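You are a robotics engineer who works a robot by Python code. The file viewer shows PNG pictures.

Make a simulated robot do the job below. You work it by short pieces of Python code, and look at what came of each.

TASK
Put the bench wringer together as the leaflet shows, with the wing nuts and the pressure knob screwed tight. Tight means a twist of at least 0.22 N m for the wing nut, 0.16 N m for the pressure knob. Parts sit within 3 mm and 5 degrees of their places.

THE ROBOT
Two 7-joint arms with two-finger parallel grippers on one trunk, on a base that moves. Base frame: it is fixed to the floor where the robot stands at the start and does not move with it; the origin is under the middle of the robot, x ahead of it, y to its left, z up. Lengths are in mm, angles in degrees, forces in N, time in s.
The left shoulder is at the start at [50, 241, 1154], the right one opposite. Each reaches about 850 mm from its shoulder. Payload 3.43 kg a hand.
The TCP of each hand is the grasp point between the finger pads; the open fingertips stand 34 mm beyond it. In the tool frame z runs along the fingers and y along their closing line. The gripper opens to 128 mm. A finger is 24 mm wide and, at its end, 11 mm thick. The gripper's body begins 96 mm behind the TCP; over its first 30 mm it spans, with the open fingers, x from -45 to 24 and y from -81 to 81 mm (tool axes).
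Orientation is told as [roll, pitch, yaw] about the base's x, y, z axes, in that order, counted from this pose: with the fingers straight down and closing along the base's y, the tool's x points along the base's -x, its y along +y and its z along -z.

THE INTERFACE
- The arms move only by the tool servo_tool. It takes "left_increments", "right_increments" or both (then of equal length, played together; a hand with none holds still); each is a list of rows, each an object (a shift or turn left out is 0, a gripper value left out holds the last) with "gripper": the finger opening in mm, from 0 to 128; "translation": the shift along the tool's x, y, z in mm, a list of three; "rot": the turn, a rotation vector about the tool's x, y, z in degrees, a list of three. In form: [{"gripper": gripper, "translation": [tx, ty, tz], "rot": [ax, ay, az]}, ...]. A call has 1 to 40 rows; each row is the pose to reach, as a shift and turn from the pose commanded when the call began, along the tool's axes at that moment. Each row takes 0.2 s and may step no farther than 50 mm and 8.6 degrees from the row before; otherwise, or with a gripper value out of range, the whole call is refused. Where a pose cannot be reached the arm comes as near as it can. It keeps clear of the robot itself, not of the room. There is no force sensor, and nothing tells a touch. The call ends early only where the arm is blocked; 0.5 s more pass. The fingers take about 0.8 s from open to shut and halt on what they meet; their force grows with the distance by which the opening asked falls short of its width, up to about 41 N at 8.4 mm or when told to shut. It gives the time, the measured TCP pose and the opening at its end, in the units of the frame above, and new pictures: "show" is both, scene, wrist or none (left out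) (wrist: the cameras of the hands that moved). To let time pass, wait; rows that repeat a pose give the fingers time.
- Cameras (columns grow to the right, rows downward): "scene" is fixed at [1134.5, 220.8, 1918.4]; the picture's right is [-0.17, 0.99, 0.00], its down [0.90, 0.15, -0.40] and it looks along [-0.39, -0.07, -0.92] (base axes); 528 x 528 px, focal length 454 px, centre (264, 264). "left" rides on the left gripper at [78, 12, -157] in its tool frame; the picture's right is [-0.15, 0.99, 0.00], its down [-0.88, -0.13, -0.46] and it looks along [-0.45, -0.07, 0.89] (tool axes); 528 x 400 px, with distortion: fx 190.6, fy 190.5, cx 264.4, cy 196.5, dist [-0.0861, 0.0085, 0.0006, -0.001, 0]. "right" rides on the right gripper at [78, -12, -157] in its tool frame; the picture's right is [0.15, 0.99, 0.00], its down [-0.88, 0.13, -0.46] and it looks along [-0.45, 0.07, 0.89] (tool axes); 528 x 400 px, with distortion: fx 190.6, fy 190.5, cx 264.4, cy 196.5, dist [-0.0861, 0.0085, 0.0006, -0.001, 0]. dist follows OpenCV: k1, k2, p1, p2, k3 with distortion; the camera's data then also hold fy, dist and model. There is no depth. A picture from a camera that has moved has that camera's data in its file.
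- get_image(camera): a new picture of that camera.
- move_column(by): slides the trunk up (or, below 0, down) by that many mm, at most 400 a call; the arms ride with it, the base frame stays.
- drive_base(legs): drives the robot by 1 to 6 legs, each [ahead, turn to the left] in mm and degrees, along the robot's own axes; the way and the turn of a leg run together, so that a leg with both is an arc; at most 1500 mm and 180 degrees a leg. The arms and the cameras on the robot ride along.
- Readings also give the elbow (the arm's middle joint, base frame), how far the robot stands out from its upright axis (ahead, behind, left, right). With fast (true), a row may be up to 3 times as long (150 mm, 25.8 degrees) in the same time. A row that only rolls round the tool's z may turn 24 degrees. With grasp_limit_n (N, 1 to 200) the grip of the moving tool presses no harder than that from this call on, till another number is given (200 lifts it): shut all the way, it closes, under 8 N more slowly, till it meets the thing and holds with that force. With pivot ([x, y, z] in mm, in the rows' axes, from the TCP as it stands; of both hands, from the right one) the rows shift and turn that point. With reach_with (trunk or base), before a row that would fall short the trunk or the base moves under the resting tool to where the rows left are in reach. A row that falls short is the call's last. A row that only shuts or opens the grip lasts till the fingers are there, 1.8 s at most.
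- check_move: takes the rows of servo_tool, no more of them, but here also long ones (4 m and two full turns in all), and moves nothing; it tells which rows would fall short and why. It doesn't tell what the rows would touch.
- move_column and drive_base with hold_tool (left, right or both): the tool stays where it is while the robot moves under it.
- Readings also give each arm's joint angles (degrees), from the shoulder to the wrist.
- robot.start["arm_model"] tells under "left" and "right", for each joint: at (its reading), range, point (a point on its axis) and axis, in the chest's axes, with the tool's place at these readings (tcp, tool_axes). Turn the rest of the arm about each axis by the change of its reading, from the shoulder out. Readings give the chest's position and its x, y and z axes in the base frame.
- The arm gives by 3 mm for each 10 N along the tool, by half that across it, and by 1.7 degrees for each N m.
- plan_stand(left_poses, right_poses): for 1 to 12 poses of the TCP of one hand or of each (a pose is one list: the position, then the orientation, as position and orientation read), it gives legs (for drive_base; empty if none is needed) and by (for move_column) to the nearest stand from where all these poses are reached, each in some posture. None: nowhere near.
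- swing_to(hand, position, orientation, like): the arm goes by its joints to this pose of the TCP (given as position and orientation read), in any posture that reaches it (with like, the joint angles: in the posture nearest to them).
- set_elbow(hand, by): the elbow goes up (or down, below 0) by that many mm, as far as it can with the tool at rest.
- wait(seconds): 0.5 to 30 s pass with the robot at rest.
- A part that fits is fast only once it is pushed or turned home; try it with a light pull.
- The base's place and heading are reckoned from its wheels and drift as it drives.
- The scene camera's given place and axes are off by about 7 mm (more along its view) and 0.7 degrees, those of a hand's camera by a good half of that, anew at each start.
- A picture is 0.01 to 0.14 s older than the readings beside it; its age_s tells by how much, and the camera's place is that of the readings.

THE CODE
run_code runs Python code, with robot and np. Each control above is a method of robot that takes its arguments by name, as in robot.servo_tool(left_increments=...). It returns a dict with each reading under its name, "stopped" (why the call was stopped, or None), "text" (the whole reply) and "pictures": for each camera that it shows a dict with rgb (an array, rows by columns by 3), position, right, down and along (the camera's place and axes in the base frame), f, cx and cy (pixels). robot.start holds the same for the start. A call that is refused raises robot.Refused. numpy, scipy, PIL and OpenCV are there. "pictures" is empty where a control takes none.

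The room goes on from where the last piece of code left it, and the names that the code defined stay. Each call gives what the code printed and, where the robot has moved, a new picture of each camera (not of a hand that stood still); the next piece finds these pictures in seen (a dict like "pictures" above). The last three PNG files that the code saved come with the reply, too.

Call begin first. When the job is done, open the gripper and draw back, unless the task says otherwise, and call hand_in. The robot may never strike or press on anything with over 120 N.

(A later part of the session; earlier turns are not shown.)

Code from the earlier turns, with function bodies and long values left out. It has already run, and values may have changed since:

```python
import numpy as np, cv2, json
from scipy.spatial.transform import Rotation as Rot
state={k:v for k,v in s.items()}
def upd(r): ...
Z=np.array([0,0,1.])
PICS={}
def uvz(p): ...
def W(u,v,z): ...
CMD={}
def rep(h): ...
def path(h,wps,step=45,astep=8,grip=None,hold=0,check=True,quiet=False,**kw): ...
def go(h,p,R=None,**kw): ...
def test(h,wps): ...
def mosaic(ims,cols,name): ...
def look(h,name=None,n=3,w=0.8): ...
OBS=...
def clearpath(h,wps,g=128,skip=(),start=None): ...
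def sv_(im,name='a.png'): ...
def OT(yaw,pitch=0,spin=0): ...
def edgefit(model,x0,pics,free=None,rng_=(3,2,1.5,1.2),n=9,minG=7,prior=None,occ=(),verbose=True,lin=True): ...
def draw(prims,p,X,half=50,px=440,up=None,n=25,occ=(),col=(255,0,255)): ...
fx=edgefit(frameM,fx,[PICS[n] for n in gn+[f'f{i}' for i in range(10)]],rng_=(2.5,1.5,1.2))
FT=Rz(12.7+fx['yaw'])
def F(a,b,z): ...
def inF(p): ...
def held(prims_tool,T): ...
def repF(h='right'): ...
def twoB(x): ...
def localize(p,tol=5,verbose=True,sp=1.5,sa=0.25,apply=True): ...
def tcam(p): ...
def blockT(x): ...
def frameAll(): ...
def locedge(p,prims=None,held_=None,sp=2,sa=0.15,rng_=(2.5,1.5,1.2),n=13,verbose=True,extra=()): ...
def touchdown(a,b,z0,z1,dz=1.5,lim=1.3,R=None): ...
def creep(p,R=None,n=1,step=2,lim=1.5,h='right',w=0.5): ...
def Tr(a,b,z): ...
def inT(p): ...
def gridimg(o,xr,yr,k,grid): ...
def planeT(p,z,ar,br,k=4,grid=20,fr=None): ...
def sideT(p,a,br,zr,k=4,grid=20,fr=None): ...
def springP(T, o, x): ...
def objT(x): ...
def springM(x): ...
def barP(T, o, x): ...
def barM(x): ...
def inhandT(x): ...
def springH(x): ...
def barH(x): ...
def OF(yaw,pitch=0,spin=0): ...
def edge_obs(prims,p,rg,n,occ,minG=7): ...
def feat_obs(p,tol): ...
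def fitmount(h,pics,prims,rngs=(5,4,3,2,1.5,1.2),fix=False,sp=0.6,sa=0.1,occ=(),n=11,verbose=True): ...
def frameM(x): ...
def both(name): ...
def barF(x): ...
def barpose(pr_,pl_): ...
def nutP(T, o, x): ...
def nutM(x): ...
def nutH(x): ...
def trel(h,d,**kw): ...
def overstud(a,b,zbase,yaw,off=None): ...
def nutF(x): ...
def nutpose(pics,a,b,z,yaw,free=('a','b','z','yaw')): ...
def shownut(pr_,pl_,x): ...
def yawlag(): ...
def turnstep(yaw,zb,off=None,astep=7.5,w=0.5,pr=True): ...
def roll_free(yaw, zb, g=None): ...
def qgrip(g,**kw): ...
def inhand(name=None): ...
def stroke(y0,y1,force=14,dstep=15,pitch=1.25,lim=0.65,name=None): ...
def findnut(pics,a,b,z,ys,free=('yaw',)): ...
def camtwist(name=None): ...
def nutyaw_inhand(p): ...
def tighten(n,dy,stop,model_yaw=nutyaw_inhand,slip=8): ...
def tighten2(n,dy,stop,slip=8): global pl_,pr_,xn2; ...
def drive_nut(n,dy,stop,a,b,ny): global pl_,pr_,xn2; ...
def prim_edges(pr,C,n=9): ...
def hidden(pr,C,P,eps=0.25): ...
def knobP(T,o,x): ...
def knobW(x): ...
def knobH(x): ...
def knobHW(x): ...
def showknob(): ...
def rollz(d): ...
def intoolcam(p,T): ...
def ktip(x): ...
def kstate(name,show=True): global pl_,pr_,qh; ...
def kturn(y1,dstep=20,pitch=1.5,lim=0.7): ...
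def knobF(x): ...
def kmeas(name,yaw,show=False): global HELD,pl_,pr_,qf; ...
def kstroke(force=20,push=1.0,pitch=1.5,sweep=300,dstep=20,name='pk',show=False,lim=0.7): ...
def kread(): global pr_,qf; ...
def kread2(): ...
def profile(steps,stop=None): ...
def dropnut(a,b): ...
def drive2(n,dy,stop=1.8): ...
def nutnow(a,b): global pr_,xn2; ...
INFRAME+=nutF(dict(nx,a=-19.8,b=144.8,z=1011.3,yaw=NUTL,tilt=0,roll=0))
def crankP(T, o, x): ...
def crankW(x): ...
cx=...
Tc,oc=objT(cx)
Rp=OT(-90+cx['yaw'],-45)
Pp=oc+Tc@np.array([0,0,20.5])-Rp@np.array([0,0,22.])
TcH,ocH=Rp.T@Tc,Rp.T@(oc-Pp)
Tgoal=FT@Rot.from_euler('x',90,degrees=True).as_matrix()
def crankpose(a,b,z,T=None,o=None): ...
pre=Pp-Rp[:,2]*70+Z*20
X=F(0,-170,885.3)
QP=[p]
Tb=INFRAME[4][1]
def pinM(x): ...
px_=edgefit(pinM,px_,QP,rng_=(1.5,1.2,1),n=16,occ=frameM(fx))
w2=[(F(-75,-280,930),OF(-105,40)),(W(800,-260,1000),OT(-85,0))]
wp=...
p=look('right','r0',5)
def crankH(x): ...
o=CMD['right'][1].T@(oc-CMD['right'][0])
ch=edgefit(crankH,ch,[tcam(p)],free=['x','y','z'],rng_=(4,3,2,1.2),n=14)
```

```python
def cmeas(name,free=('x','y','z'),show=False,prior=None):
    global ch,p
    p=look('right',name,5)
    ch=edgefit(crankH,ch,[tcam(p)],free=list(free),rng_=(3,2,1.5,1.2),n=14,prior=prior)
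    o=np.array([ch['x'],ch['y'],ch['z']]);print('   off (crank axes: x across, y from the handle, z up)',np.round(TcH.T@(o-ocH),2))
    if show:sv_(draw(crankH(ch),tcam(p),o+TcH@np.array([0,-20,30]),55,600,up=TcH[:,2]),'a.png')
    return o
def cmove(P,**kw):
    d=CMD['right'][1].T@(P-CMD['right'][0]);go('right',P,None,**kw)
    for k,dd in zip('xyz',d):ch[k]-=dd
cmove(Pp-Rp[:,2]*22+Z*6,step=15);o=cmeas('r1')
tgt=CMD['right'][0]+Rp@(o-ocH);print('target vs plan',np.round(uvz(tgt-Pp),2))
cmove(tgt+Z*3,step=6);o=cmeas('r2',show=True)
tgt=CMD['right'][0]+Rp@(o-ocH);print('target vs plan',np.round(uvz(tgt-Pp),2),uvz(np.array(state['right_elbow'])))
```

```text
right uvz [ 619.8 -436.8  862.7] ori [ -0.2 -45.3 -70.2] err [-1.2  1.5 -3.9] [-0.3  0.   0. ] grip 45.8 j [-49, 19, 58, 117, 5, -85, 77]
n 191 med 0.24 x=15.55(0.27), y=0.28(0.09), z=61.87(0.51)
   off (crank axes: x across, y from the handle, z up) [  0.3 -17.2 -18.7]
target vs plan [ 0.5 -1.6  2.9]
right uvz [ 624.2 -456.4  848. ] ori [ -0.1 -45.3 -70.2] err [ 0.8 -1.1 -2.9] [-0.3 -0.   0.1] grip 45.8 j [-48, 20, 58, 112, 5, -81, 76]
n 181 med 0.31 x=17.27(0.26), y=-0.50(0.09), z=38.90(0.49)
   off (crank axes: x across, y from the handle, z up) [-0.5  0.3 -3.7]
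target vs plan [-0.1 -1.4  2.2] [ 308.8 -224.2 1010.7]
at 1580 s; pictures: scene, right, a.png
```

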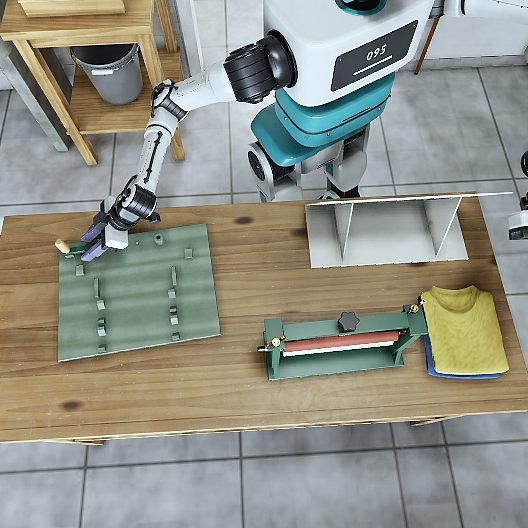

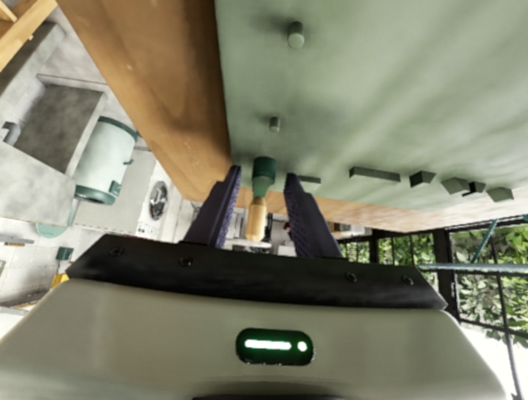

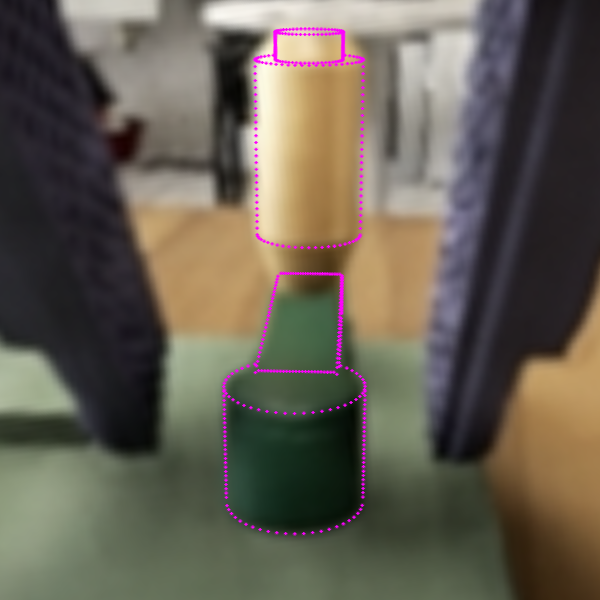

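```python
cmove(tgt+Z*0.3,step=2);o=cmeas('r3')
print(qgrip(31));print(qgrip(0,grasp_limit_n=12));o=cmeas('r4')
print(qgrip(0,grasp_limit_n=200));o=cmeas('r5',show=True);rep('right')
```

```text
right uvz [ 622.  -454.1  845.1] ori [ -0.3 -45.4 -70.2] err [-0.9  0.9 -2.5] [-0.4  0.1 -0.1] grip 45.8 j [-48, 20, 57, 112, 4, -80, 77]
n 170 med 0.27 x=13.72(0.30), y=0.36(0.09), z=37.76(0.59)
   off (crank axes: x across, y from the handle, z up) [ 0.4 -1.4 -0.3]
30.7
23.9
n 143 med 0.27 x=14.21(0.33), y=-0.13(0.12), z=36.86(0.65)
   off (crank axes: x across, y from the handle, z up) [-0.1 -0.5 -0.1]
23.2
n 139 med 0.24 x=14.25(0.34), y=-0.19(0.11), z=36.75(0.65)
   off (crank axes: x across, y from the handle, z up) [-0.2 -0.4 -0. ]
right uvz [ 622.2 -454.2  845.5] ori [  0.  -45.1 -70.2] err [-0.7  0.9 -2.1] [-0.1 -0.   0.2] grip 23.2 j [-48, 20, 58, 112, 5, -80, 76]
at 1587 s; pictures: scene, right, a.png
```

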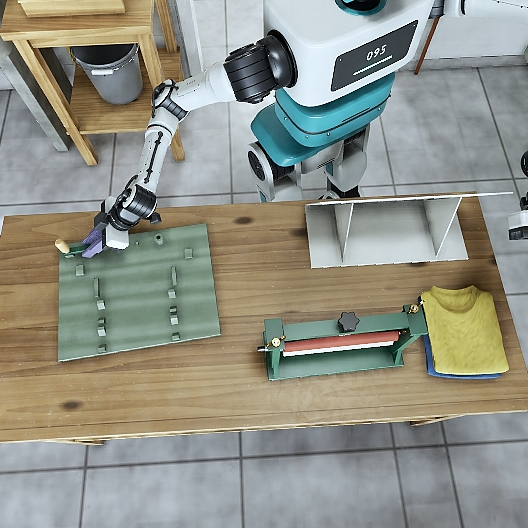

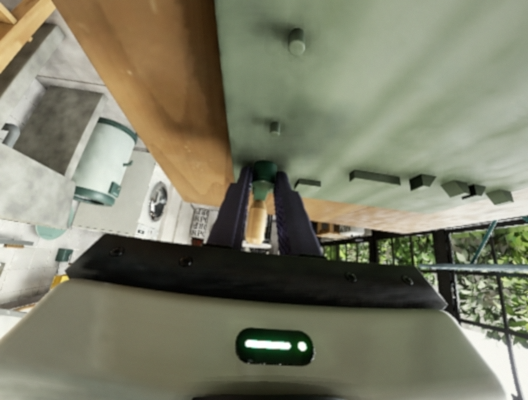

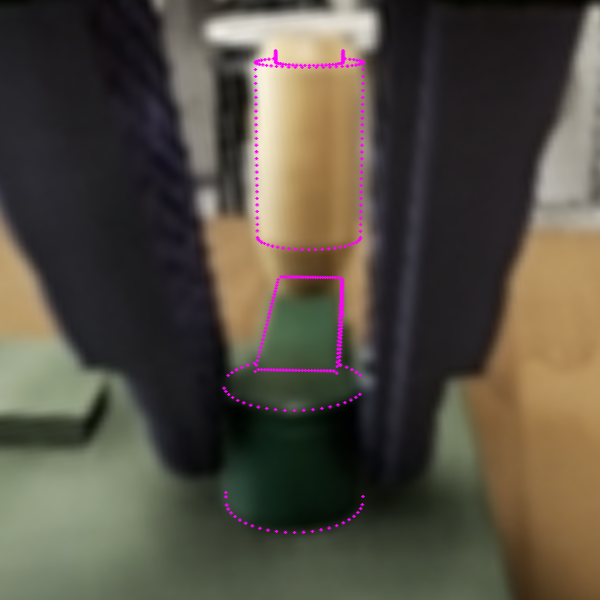

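```python
p_ref=p;ch_ref=dict(ch)
p0_=CMD['right'][0].copy()
for dz in(4,10,18,30,70):go('right',p0_+Z*dz,None,step=4 if dz<40 else 12)
o=cmeas('r6',free=('x','y','z','rx','rz'),prior={'rx':4,'rz':3,'z':1.5},show=False)
Xh=ocH+TcH@np.array([0,-20,30])
mosaic([draw(crankH(ch_ref),tcam(q),Xh,55,600,up=TcH[:,2]) for q in(p_ref,p)],2,'a.png')
```

```text
right uvz [ 621.8 -453.7  847.8] ori [  0.  -44.9 -70.3] err [-1.1  1.4 -3.8] [0.1 0.  0.1] grip 23.2 j [-48, 20, 58, 112, 5, -81, 76]
right uvz [ 622.4 -455.5  854.4] ori [  0.  -44.9 -70.3] err [-0.5 -0.4 -3.2] [0.1 0.  0.1] grip 23.2 j [-48, 20, 59, 113, 6, -82, 76]
right uvz [ 623.4 -454.2  862.2] ori [ -0.1 -44.9 -70.2] err [ 0.5  0.9 -3.4] [0.1 0.1 0.1] grip 23.2 j [-49, 21, 60, 114, 7, -83, 76]
right uvz [ 622.1 -454.   874.9] ori [  0.  -44.9 -70.3] err [-0.8  1.1 -2.7] [0.1 0.  0.1] grip 23.2 j [-50, 21, 61, 116, 8, -84, 75]
right uvz [ 622.6 -455.9  915.7] ori [ -0.1 -45.1 -70.3] err [-0.3 -0.8 -1.9] [-0.1  0.  -0. ] grip 23.2 j [-48, 21, 67, 119, 10, -90, 69]
n 159 med 0.3 x=13.93(0.47), y=0.12(0.23), z=37.48(1.11), rx=0.53(0.45), rz=-0.03(0.29)
   off (crank axes: x across, y from the handle, z up) [ 0.1 -1.1 -0.3]
at 1593 s; pictures: scene, right, a.png
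```

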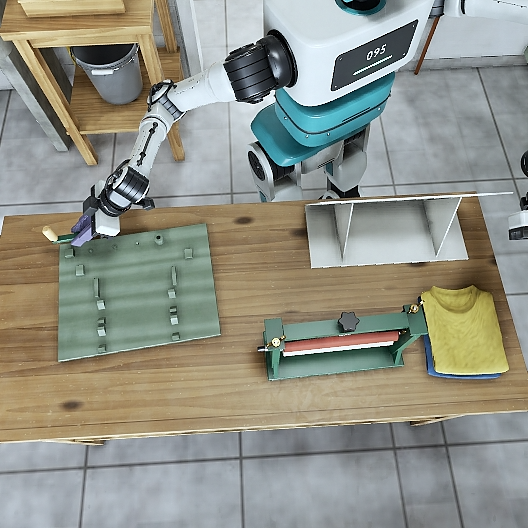

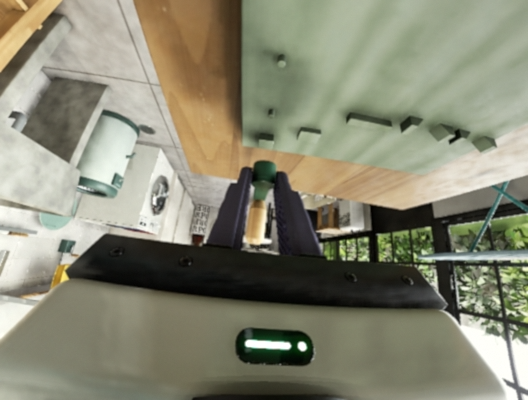

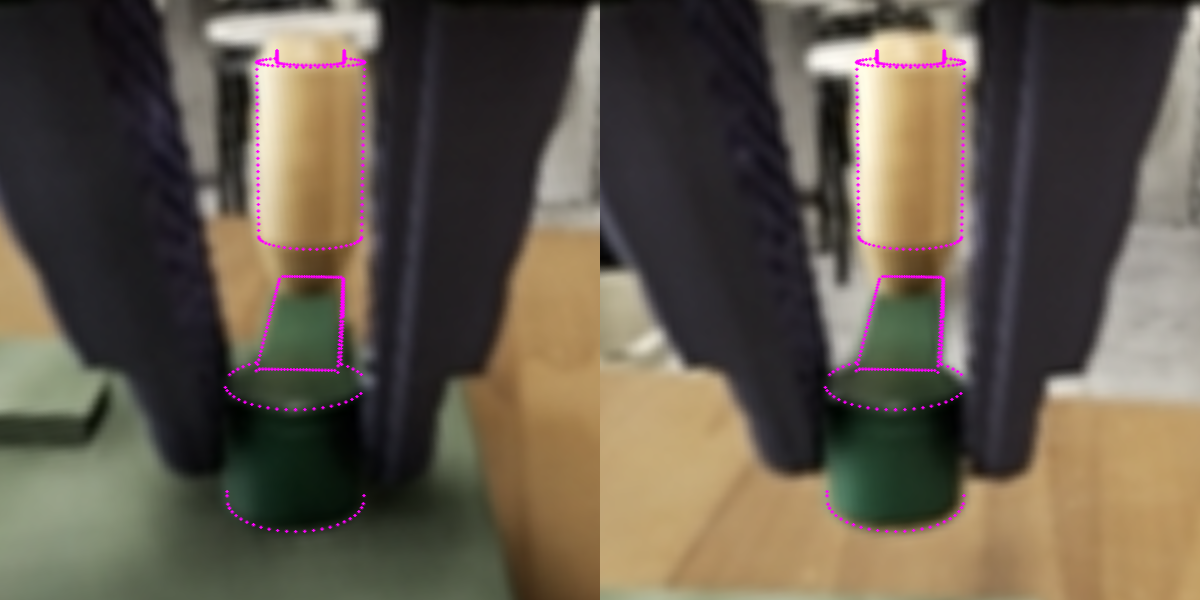

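```python
OBS.pop('crank',None)
ocH=np.array([14.2,-0.1,36.9]);ch=dict(ch_ref,x=14.2,y=-0.1,z=36.9)
w3=[(W(700,-400,985),OT(-84,-22)),(W(790,-320,1000),OT(-85,5)),crankpose(0,-235,915)]
print(clearpath('right',w3,24),test('right',w3+[crankpose(0,-195,885.4),crankpose(0,-160,885.4)]))
for w_ in w3:go('right',*w_,step=30,astep=6);print(uvz(np.array(state['right_elbow'])))
print(test('right',[crankpose(0,-195,885.4),crankpose(0,-160,885.4)]))
go('right',*crankpose(0,-194,887),step=12)
def cstate(name,show=True,fit=True):
    global p,ch
    p=look('right',name,5);occ=held(crankH(ch),p['cmd'])
    fitmount('right',[p],frameAll(),rngs=(3,2,1.5,1.2),fix=True,sp=1.2,sa=0.2,occ=occ)
    if fit:ch=edgefit(crankH,ch,[tcam(p)],free=['x','y','z','rx','rz'],rng_=(2,1.5,1.2),n=14,prior={'rx':1.5,'rz':2,'z':0.3,'x':1})
    pr=held(crankH(ch),p['T'])[0];pr0=held(crankH(dict(ch_ref,x=ocH[0],y=ocH[1],z=ocH[2])),p['T'])[0]
    for q,t in((pr,'fit'),(pr0,'as picked')):print(t,'mouth abz',np.round(inF(q[2]),2),'rot vs goal (a,b,z)',np.round(FT.T@Rot.from_matrix(q[1]@Tgoal.T).as_rotvec(degrees=True),2))
    if show:
        X=F(0,inF(pr[2])[1]-15,870)
        mosaic([draw(frameAll()+held(crankH(ch),p['T']),p,X,55,600,n=16),draw([],p,X,55,600)],2,'a.png')
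    return inF(pr0[2])
m=cstate('r7')
```

```text
[(63, 'tray'), (127, 'tray'), (55, 'shaft')] every row is in reach
right uvz [ 700.1 -399.9  984.5] ori [ -0.2 -21.9 -71.4] err [ 0.1  0.1 -0.5] [ 0.   0.2 -0.2] grip 23.2 j [-43, 46, 76, 108, 40, -115, 73]
[ 427.2 -294.3 1058.7]
right uvz [ 789.9 -320.2  996.2] ori [  0.1   5.  -72. ] err [-0.1 -0.2 -3.8] [ 0.  -0.1  0.3] grip 23.2 j [-41, 66, 69, 84, 73, -113, 84]
[ 512.2 -309.4 1128.5]
right uvz [ 930.8 -119.9  928.2] ori [ -0.1  44.6 -73.9] err [-0.6  0.4 -2.9] [-0.4 -0.  -0. ] grip 23.2 j [36, 64, -12, 41, 100, -99, 80]
[ 648.3 -218.6 1109.6]
every row is in reach
right uvz [929.9 -79.4 900.9] ori [  0.   45.  -73.8] err [ 1.  -0.  -2.2] [ 0.  0. -0.] grip 23.2 j [30, 61, -11, 48, 102, -93, 84]
TCP abz [0.82, -229.88, 902.8] dev [0.72, 0.25, -0.25] [-0.1, -0.02, 0.13] edges 304 feats 46
n 161 med 0.27 x=16.00(0.44), y=-0.52(0.16), z=33.15(1.03), rx=1.44(0.33), rz=0.44(0.19)
fit mouth abz [   0.2 -195.2  890.6] rot vs goal (a,b,z) [ 1.3 -0.5  0.1]
as picked mouth abz [   0.6 -193.8  886.7] rot vs goal (a,b,z) [-0.1 -0.   0.1]
at 1601 s; pictures: scene, right, a.png
```

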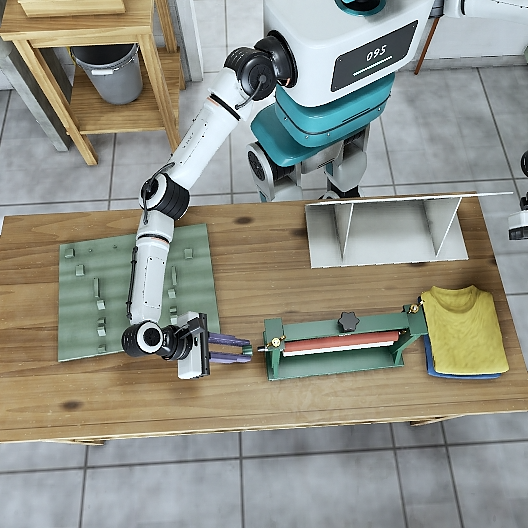

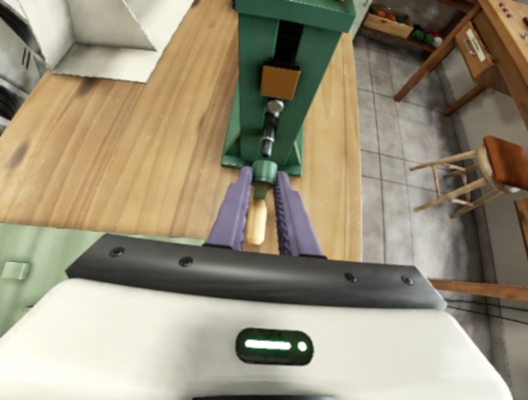

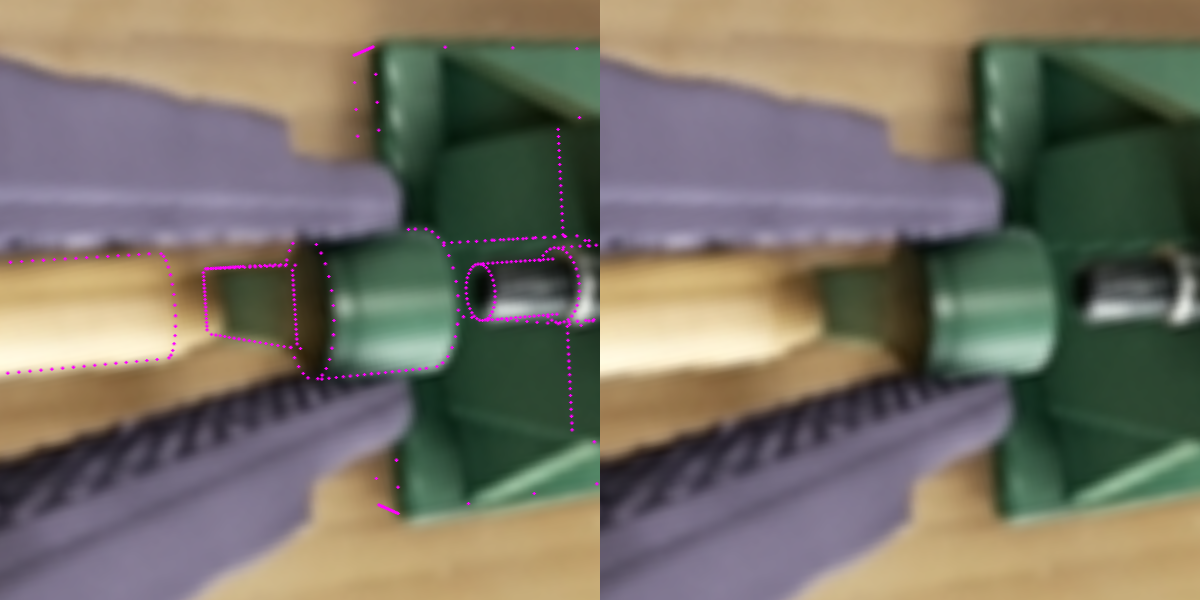

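```python
ch=dict(ch_ref,x=ocH[0],y=ocH[1],z=ocH[2])
ims=[draw(crankH(ch),tcam(PICS[q]),Xh,55,600,up=TcH[:,2]) for q in('r6','r7')]
CA=[-0.3,885.7]
go('right',*crankpose(CA[0],-185,CA[1]),step=3)
m=cstate('r8',fit=False);mosaic(ims,2,'b.png')
```

```text
right uvz [927.3 -70.5 898. ] ori [  0.   45.  -73.8] err [-0.8 -0.1 -3.8] [ 0.  0. -0.] grip 23.2 j [29, 61, -12, 50, 104, -91, 86]
TCP abz [-0.03, -220.08, 900.87] dev [0.17, 1.05, -0.88] [-0.13, -0.06, 0.15] edges 286 feats 44
fit mouth abz [  -0.2 -184.   884.7] rot vs goal (a,b,z) [-0.1 -0.1  0.1]
as picked mouth abz [  -0.2 -184.   884.7] rot vs goal (a,b,z) [-0.1 -0.1  0.1]
at 1603 s; pictures: scene, right, a.png, b.png
```

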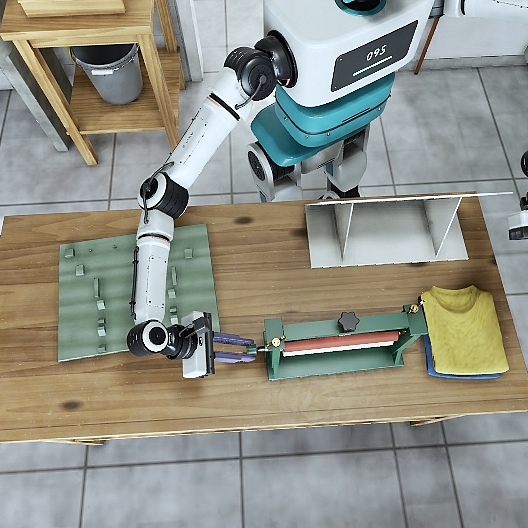

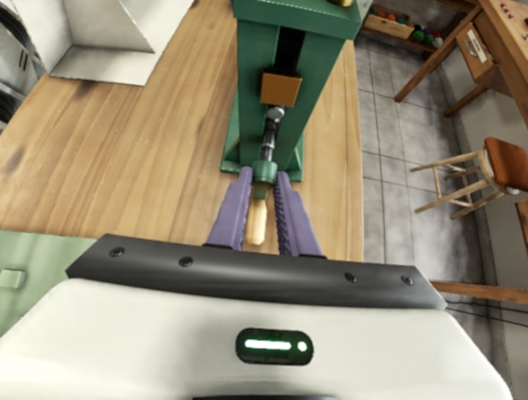

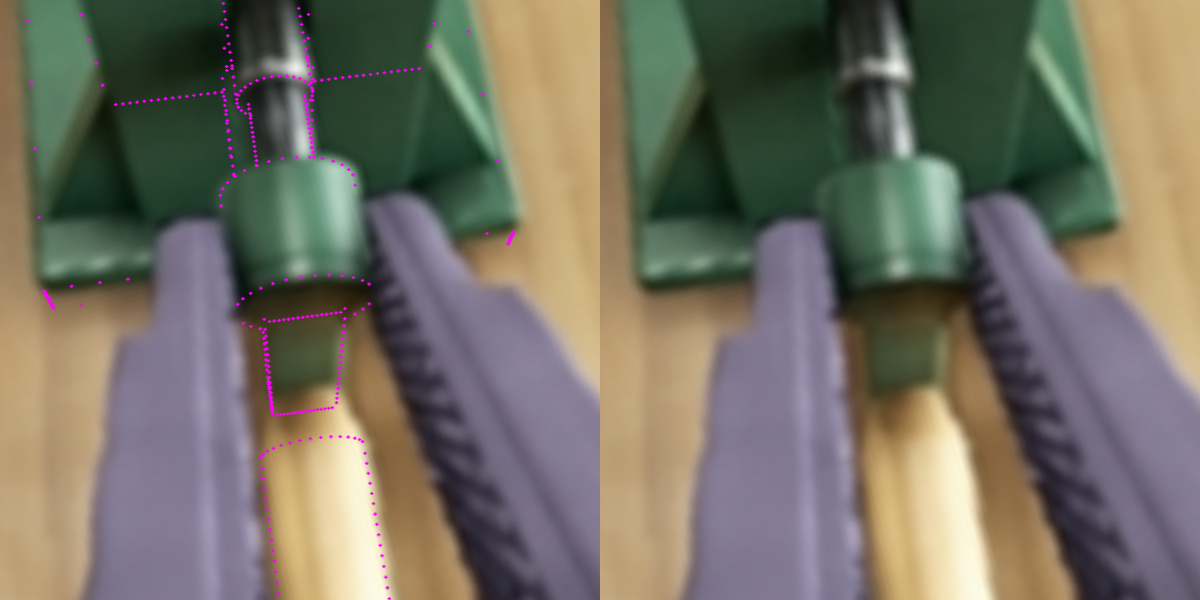

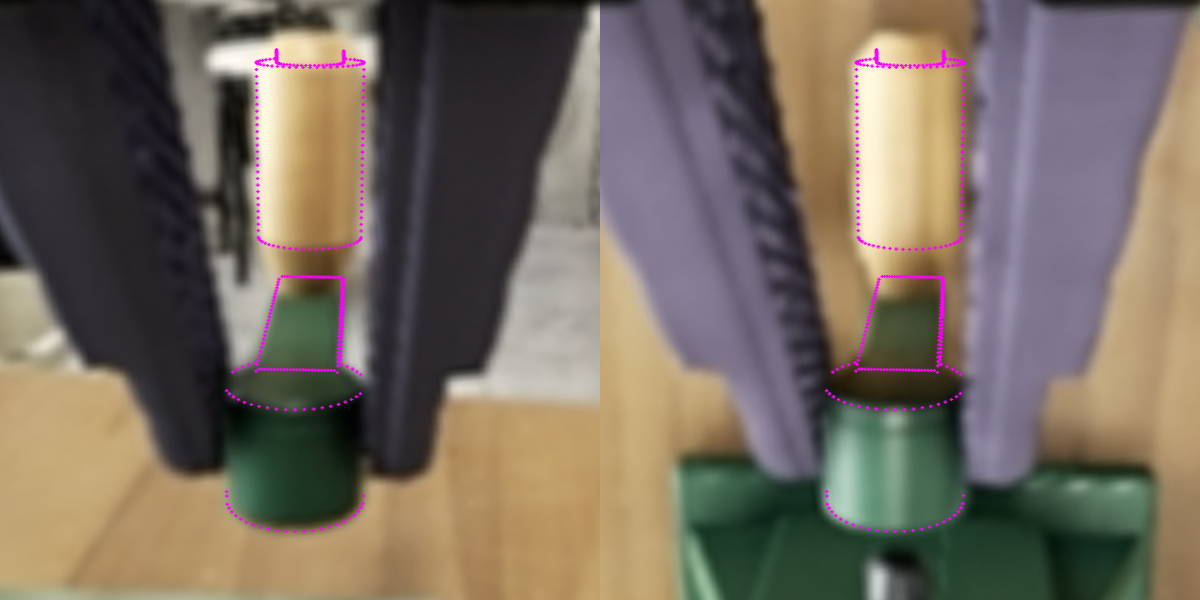

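```python
CA=[0.1,886.3];bq=-185
def cpush(b1,db=1.2,lim=1.6):
    global bq
    while bq<b1-1e-6:
        bq=min(b1,bq+db);go('right',*crankpose(CA[0],bq,CA[1]),step=1,quiet=True);upd(robot.wait(seconds=0.5))
        print(round(bq,1),end=' ');l=repF()
        if l[1]<-lim or abs(l[0])>3 or l[2]>1 or l[2]<-6:return False
    return True
cpush(-174);m=cstate('r9',fit=False)
```

```text
-183.8 abz [   0.2 -219.9  902.4] lag [-0.3  1.4 -3.7] rot [ 0.  0. -0.] grip 23.2
-182.6 abz [   0.2 -218.7  902.4] lag [-1.2  1.2 -3.9] rot [ 0.  0. -0.] grip 23.2
-181.4 abz [   0.2 -217.5  902.4] lag [-0.1  0.9 -3.4] rot [ 0.2 -0.1 -0.1] grip 23.2
-180.2 abz [   0.2 -216.3  902.4] lag [-1.3 -0.  -3.1] rot [ 0.1 -0.  -0.2] grip 23.2
-179.0 abz [   0.2 -215.1  902.4] lag [-1.1 -1.1 -3. ] rot [ 0.1 -0.  -0. ] grip 23.2
-177.8 abz [   0.2 -213.9  902.4] lag [-1.3  0.6 -3. ] rot [ 0.  0. -0.] grip 23.2
-176.6 abz [   0.2 -212.7  902.4] lag [-1.2 -1.2 -2.7] rot [ 0.  0. -0.] grip 23.2
-175.4 abz [   0.2 -211.5  902.4] lag [ 0.4 -0.  -1.9] rot [ 0.  0. -0.] grip 23.2
-174.2 abz [   0.2 -210.3  902.4] lag [-0.3 -0.7 -2.2] rot [ 0.  0. -0.] grip 23.2
-174 abz [   0.2 -210.1  902.4] lag [-0.4 -0.8 -2.2] rot [ 0.  0. -0.] grip 23.2
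TCP abz [0.17, -210.16, 901.58] dev [-0.03, -0.03, -0.78] [-0.07, -0.06, 0.16] edges 259 feats 51
fit mouth abz [  -0.  -174.   885.5] rot vs goal (a,b,z) [-0.1 -0.1  0.2]
as picked mouth abz [  -0.  -174.   885.5] rot vs goal (a,b,z) [-0.1 -0.1  0.2]
at 1615 s; pictures: scene, right, a.png
```

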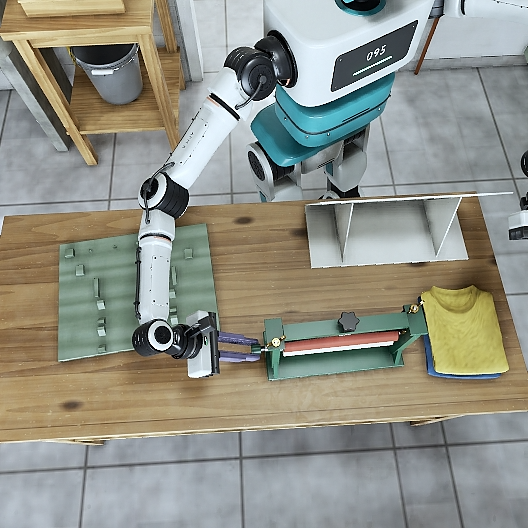

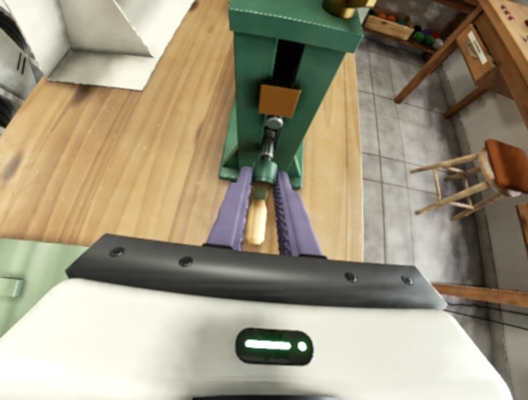

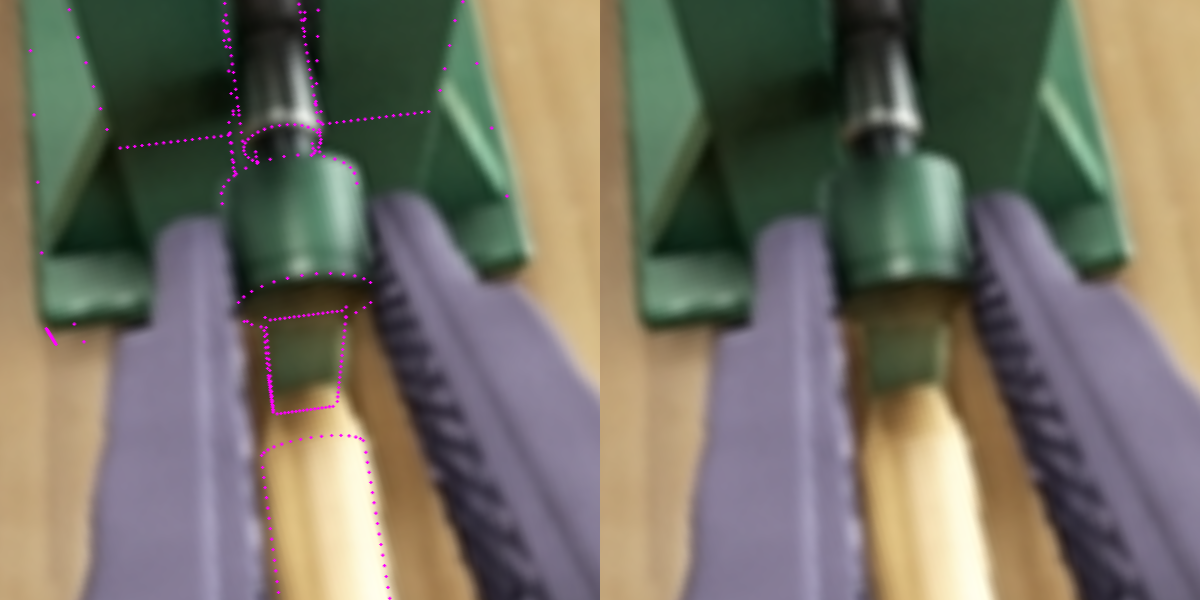

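```python
cpush(-162,1.0,lim=2.4);m=cstate('r10',fit=False)
```

```text
-173.0 abz [   0.2 -209.1  902.4] lag [-0.7  1.  -2.6] rot [ 0.  0. -0.] grip 23.2
-172.0 abz [   0.2 -208.1  902.4] lag [-0.9 -0.9 -3.7] rot [ 0.  0. -0.] grip 23.2
-171.0 abz [   0.2 -207.1  902.4] lag [-0.2  1.  -3.7] rot [ 0.  0. -0.] grip 23.2
-170.0 abz [   0.2 -206.1  902.4] lag [-1.3 -0.2 -2.3] rot [ 0.  0. -0.] grip 23.2
-169.0 abz [   0.2 -205.1  902.4] lag [-0.   0.3 -3.2] rot [ 0.  0. -0.] grip 23.2
-168.0 abz [   0.2 -204.1  902.4] lag [-0.8  0.3 -4. ] rot [ 0.  0. -0.] grip 23.2
-167.0 abz [   0.2 -203.1  902.4] lag [-0.5 -0.1 -3. ] rot [ 0.  0. -0.] grip 23.2
-166.0 abz [   0.2 -202.1  902.4] lag [ 0.  -0.1 -3.6] rot [ 0.  0. -0.] grip 23.2
-165.0 abz [   0.2 -201.1  902.4] lag [ 0.3 -0.3 -3. ] rot [ 0.  0. -0.] grip 23.2
-164.0 abz [   0.2 -200.1  902.4] lag [-0.7 -0.9 -2.2] rot [ 0.  0. -0.] grip 23.2
-163.0 abz [   0.2 -199.1  902.4] lag [-0.5 -2.  -1.7] rot [-0.3  0.1  0.1] grip 23.2
-162 abz [   0.2 -198.1  902.4] lag [-0.5 -3.  -1.7] rot [-0.3  0.1  0.1] grip 23.2
TCP abz [0.2, -200.69, 902.62] dev [0.0, -2.56, 0.27] [-0.55, -0.05, 0.23] edges 217 feats 53
fit mouth abz [  -0.  -164.7  886.2] rot vs goal (a,b,z) [-0.6 -0.1  0.2]
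as picked mouth abz [  -0.  -164.7  886.2] rot vs goal (a,b,z) [-0.6 -0.1  0.2]
at 1627 s; pictures: scene, right, a.png
```

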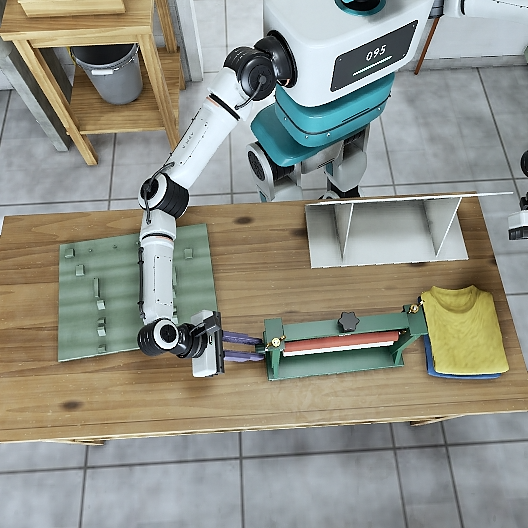

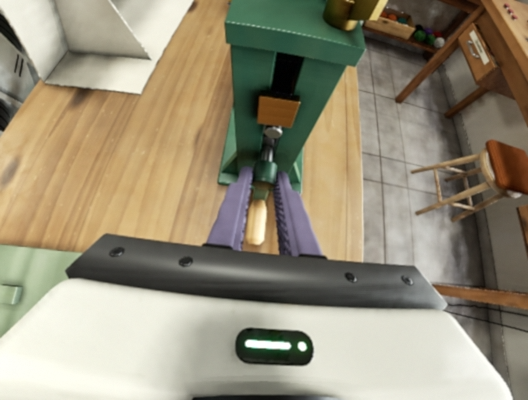

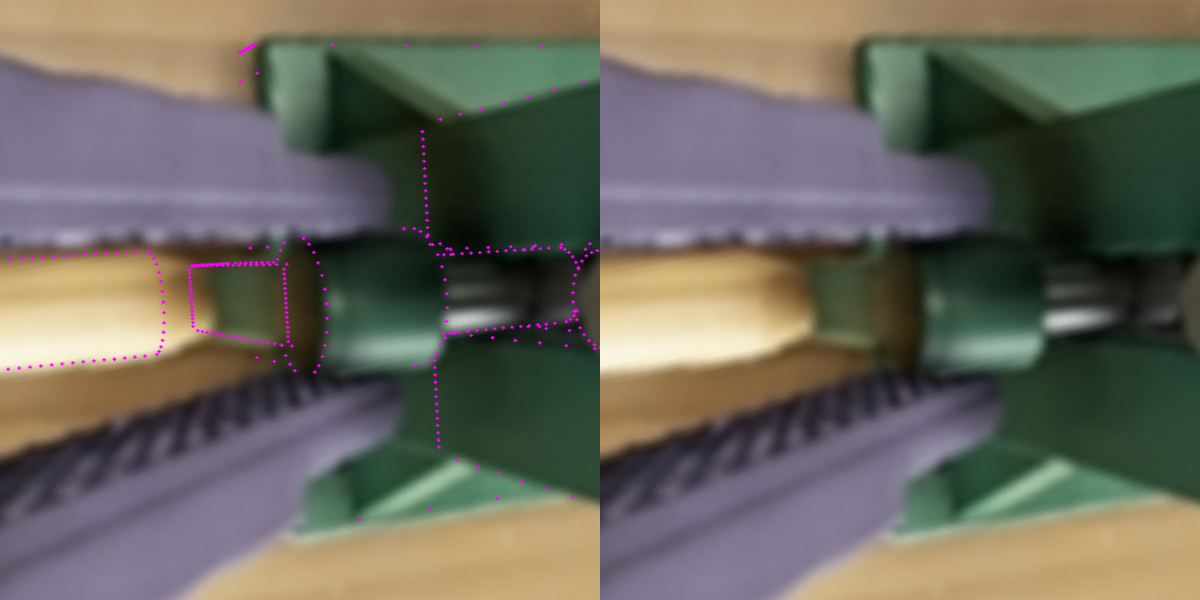

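```python
def cto(b):
    global bq
    bq=b;go('right',*crankpose(CA[0],bq,CA[1]),step=1,quiet=True);upd(robot.wait(seconds=0.5));print(round(bq,1),end=' ');return repF()
for b in(-163.5,-165,-166,-167,-168):l=cto(b)
m=cstate('r11',fit=False)
```

```text
-163.5 abz [   0.2 -199.6  902.4] lag [-0.5 -1.5 -1.7] rot [-0.3  0.1  0.1] grip 23.2
-165 abz [   0.2 -201.1  902.4] lag [-0.5  0.  -1.7] rot [-0.2  0.1  0.1] grip 23.2
-166 abz [   0.2 -202.1  902.4] lag [-0.5  1.  -1.7] rot [-0.1 -0.1  0.1] grip 23.2
-167 abz [   0.2 -203.1  902.4] lag [-0.5  2.  -1.7] rot [-0.1 -0.   0.2] grip 23.2
-168 abz [   0.2 -204.1  902.4] lag [-0.5  2.9 -1.8] rot [ 0.  -0.1  0. ] grip 23.2
TCP abz [-0.22, -201.72, 901.28] dev [-0.42, 2.41, -1.07] [0.01, -0.03, 0.06] edges 255 feats 38
fit mouth abz [  -0.3 -165.6  885.2] rot vs goal (a,b,z) [ 0.  -0.   0.1]
as picked mouth abz [  -0.3 -165.6  885.2] rot vs goal (a,b,z) [ 0.  -0.   0.1]
at 1632 s; pictures: scene, a.png
```

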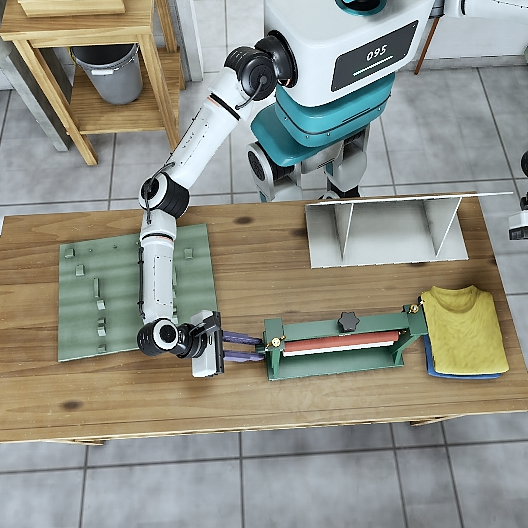

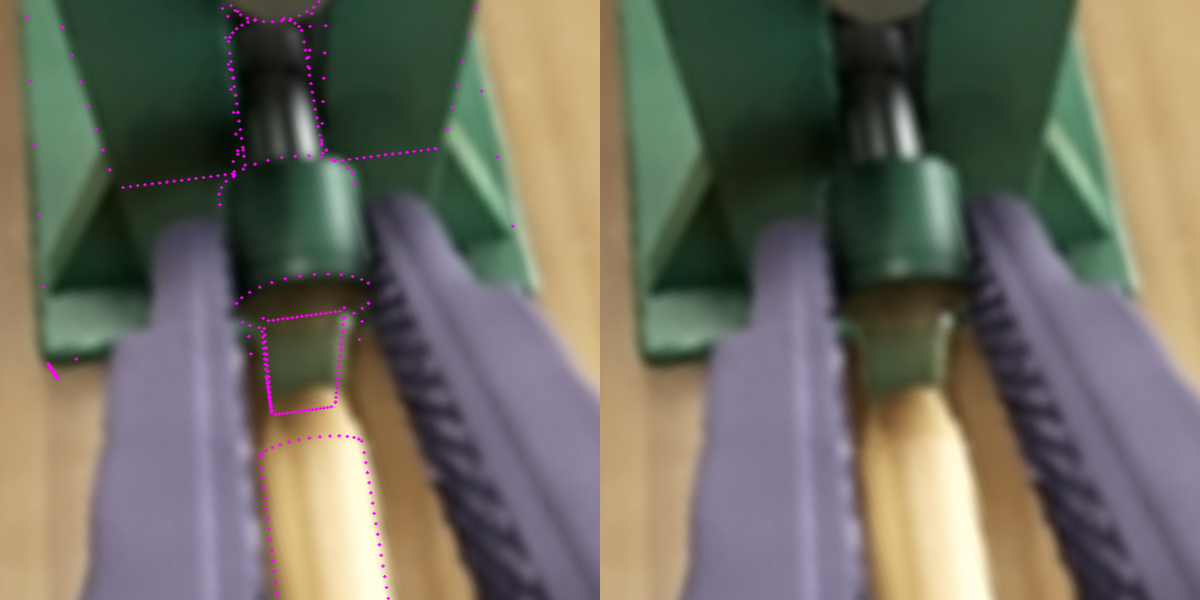

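```python
for b in(-169,-167,-165,-163,-162,-161,-163,-165):l=cto(b)
m=cstate('r12',fit=False,show=False)
print(qgrip(34));print(qgrip(50));repF()
p=look('right','r13',5);fitmount('right',[p],frameAll(),rngs=(3,2,1.5,1.2),fix=True,sp=1.2,sa=0.2,occ=held(crankH(ch),p['cmd']))
def crankF(x):return crankP(FT@Rot.from_rotvec([x['ra'],x['rb'],x['rzz']],degrees=True).as_matrix()@FT.T@Tgoal,F(x['a'],x['b'],x['z']),x)
cf=dict(cx,a=0,b=-165,z=885.3,ra=0,rb=0,rzz=0)
cf=edgefit(crankF,cf,[p],free=['a','b','rb','rzz'],rng_=(2,1.5,1.2),n=14,occ=frameAll())
X=F(0,-190,870);mosaic([draw(frameAll()+crankF(cf),p,X,55,600,n=16),draw([],p,X,55,600)],2,'a.png')
```

```text
-169 abz [   0.2 -205.1  902.4] lag [-0.5  3.9 -1.8] rot [ 0.1 -0.1  0. ] grip 23.2
-167 abz [   0.2 -203.1  902.4] lag [-0.4  1.9 -1.8] rot [ 0.1 -0.1  0. ] grip 23.2
-165 abz [   0.2 -201.1  902.4] lag [-0.4 -0.1 -1.8] rot [ 0.1 -0.  -0. ] grip 23.2
-163 abz [   0.2 -199.1  902.4] lag [-0.4 -2.1 -1.8] rot [ 0.1 -0.  -0. ] grip 23.2
-162 abz [   0.2 -198.1  902.4] lag [-0.5 -3.1 -1.8] rot [ 0.  -0.1 -0.1] grip 23.2
-161 abz [   0.2 -197.1  902.4] lag [-0.5 -4.1 -1.8] rot [ 0.  -0.1 -0.1] grip 23.2
-163 abz [   0.2 -199.1  902.4] lag [-0.5 -2.1 -1.8] rot [ 0.  -0.1 -0.1] grip 23.2
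-165 abz [   0.2 -201.1  902.4] lag [-0.5 -0.1 -1.8] rot [-0.  -0.1 -0.1] grip 23.2
TCP abz [-0.19, -201.62, 901.19] dev [-0.39, -0.48, -1.16] [0.04, -0.02, 0.06] edges 247 feats 47
fit mouth abz [  -0.3 -165.5  885.2] rot vs goal (a,b,z) [ 0.  -0.   0.1]
as picked mouth abz [  -0.3 -165.5  885.2] rot vs goal (a,b,z) [ 0.  -0.   0.1]
34.4
50.3
abz [   0.2 -201.1  902.4] lag [-0.5 -0.2 -2.2] rot [-0.  -0.1 -0.1] grip 50.3
TCP abz [-0.28, -201.62, 900.95] dev [-0.48, -0.49, -1.4] [0.03, -0.04, 0.09] edges 246 feats 46
n 136 med 0.26 a=0.54(0.20), b=-165.69(0.14), rb=-0.87(0.36), rzz=-0.99(0.47)
at 1644 s; pictures: scene, right, a.png
```

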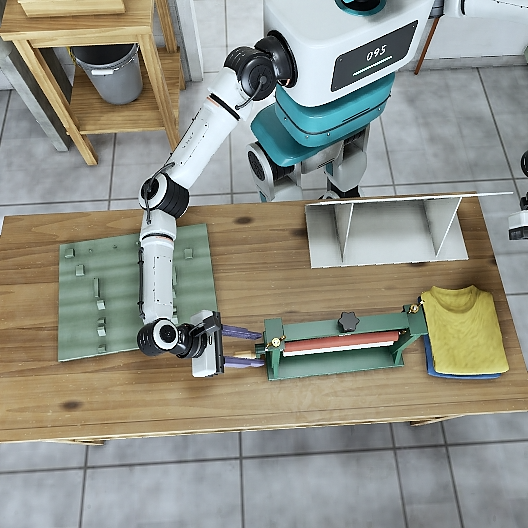

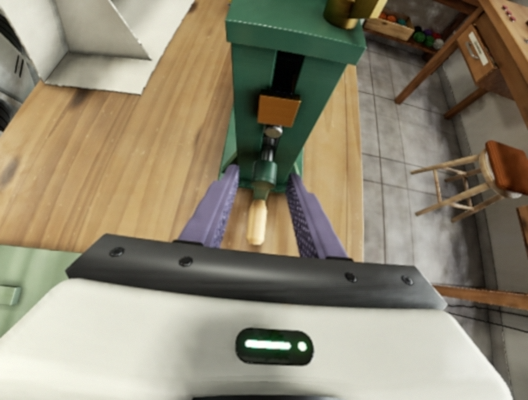

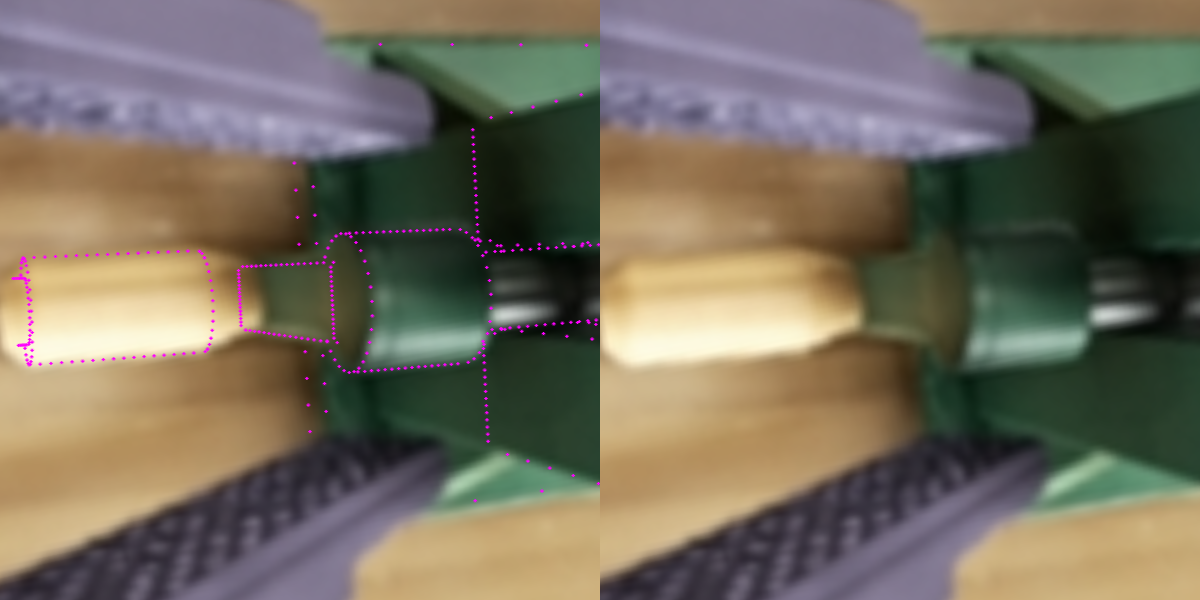

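```python
INFRAME+=crankF(dict(cf,a=0.2,b=-165.3,rb=0,rzz=0))
go('right',CMD['right'][0]-CMD['right'][1][:,2]*60+Z*20,None,step=15)
c=uvz(F(0,-200,0));OBS['crank']=((c[0]-20,c[0]+20),(c[1]-45,c[1]+40),(815,900))
w4=[(F(-110,-290,960),OF(-125,55))]
print(clearpath('right',w4,50),test('right',w4));path('right',w4,step=25);print(uvz(np.array(state['right_elbow'])))
p=look('right','z0',5);fitmount('right',[p],frameAll(),rngs=(3,2,1.5,1.2),fix=True,sp=1.2,sa=0.2)
cf2=edgefit(crankF,cf,[p,PICS['r13']],free=['a','b','z','ra','rb','rzz'],rng_=(2,1.5,1.2),n=14,occ=frameM(fx))
X=F(0,-110,920);mosaic([draw(frameAll(),p,X,150,750,n=16),draw([],p,X,150,750)],2,'a.png')
```

```text
right uvz [929.5 -94.2 961.9] ori [  0.1  45.  -73.8] err [-0.3 -1.4 -2.9] [ 0.  -0.1 -0.1] grip 50.3 j [32, 66, -11, 51, 104, -98, 89]
[(32, 'crank')] every row is in reach
right uvz [ 822.2 -145.8  955.7] ori [   0.4   55.  -108.8] err [-0.6  0.  -4.3] [-0.1 -0.2 -0.3] grip 50.3 j [-42, 44, 58, 100, 106, -72, 117]
[ 422.9 -284.7 1045.9]
TCP abz [-111.0, -289.98, 957.54] dev [-1.0, 0.02, -2.46] [-0.04, -0.06, -0.07] edges 754 feats 27
n 242 med 0.25 a=0.49(0.20), b=-165.89(0.21), z=885.93(0.35), ra=0.19(0.25), rb=-1.37(0.31), rzz=-1.40(0.40)
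at 1648 s; pictures: scene, right, a.png
```

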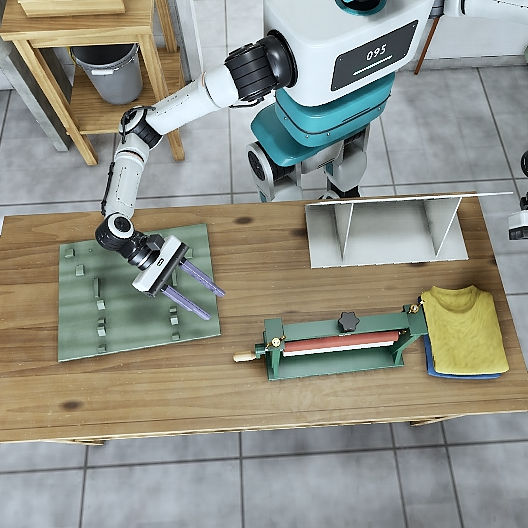

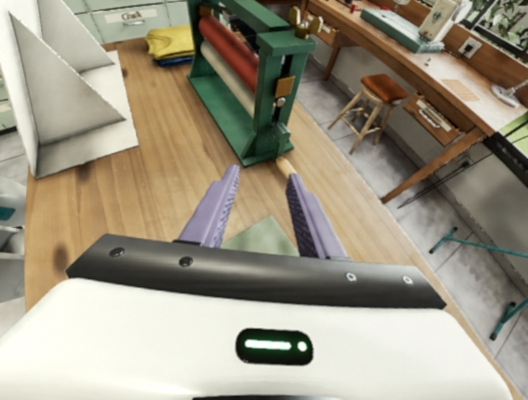

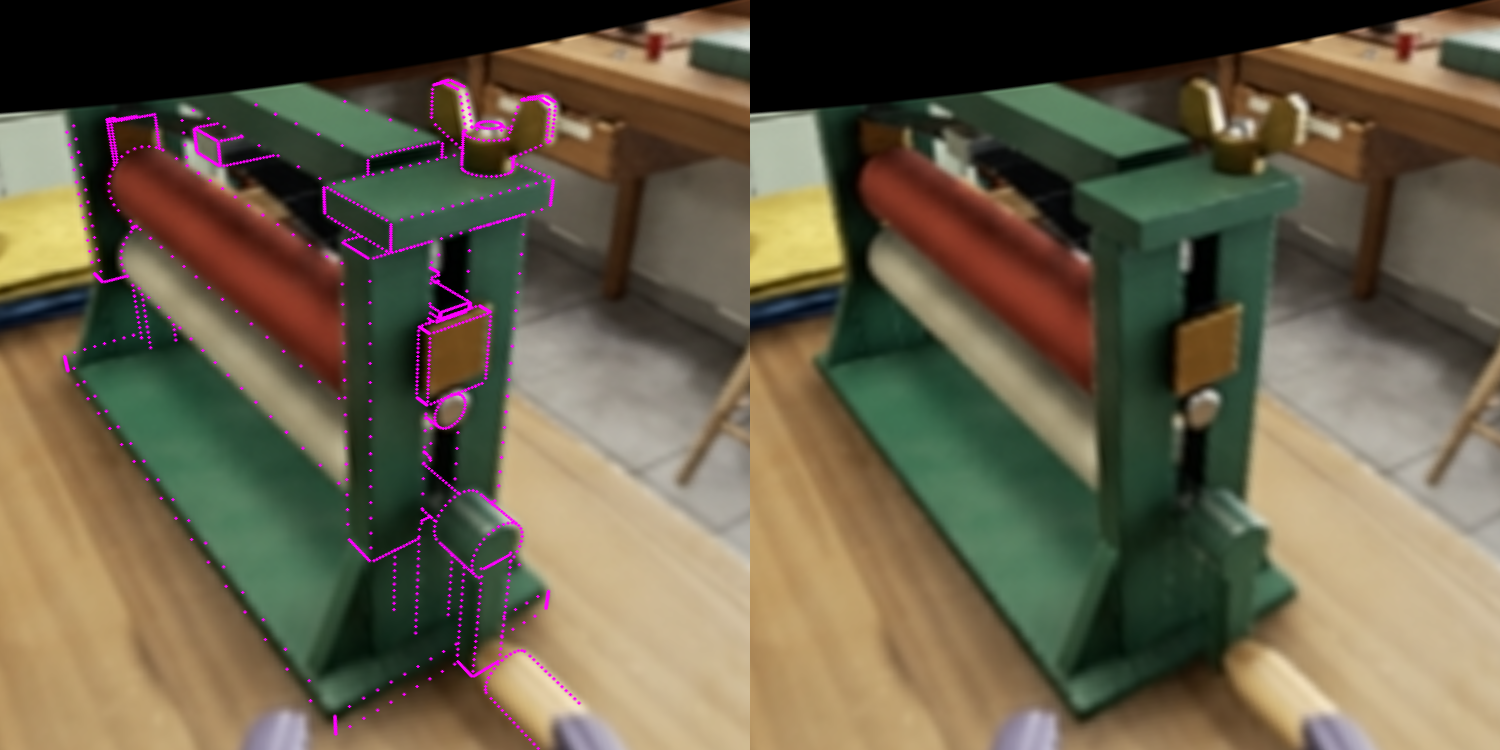

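```python
def cr(n,box,k=6):
    im=np.asarray(PICS[n]['rgb']).astype(np.uint8)[box[1]:box[3],box[0]:box[2]][::-1,::-1]
    return cv2.resize(im,None,fx=k,fy=k,interpolation=cv2.INTER_CUBIC)
print([n for n in['leaf0','lf0','lf1','lf2','lf3','lf4','lf5','lf6','lf7','lf8'] if np.asarray(PICS[n]['rgb']).shape[0]==400])
sv_(cr('lf6',(0,10,370,170),4),'a.png');sv_(cr('lf7',(60,5,470,160),4),'b.png')
```

```text
['leaf0', 'lf0', 'lf1', 'lf2', 'lf3', 'lf4', 'lf5', 'lf6', 'lf7', 'lf8']
at 1648 s; pictures: a.png, b.png
```

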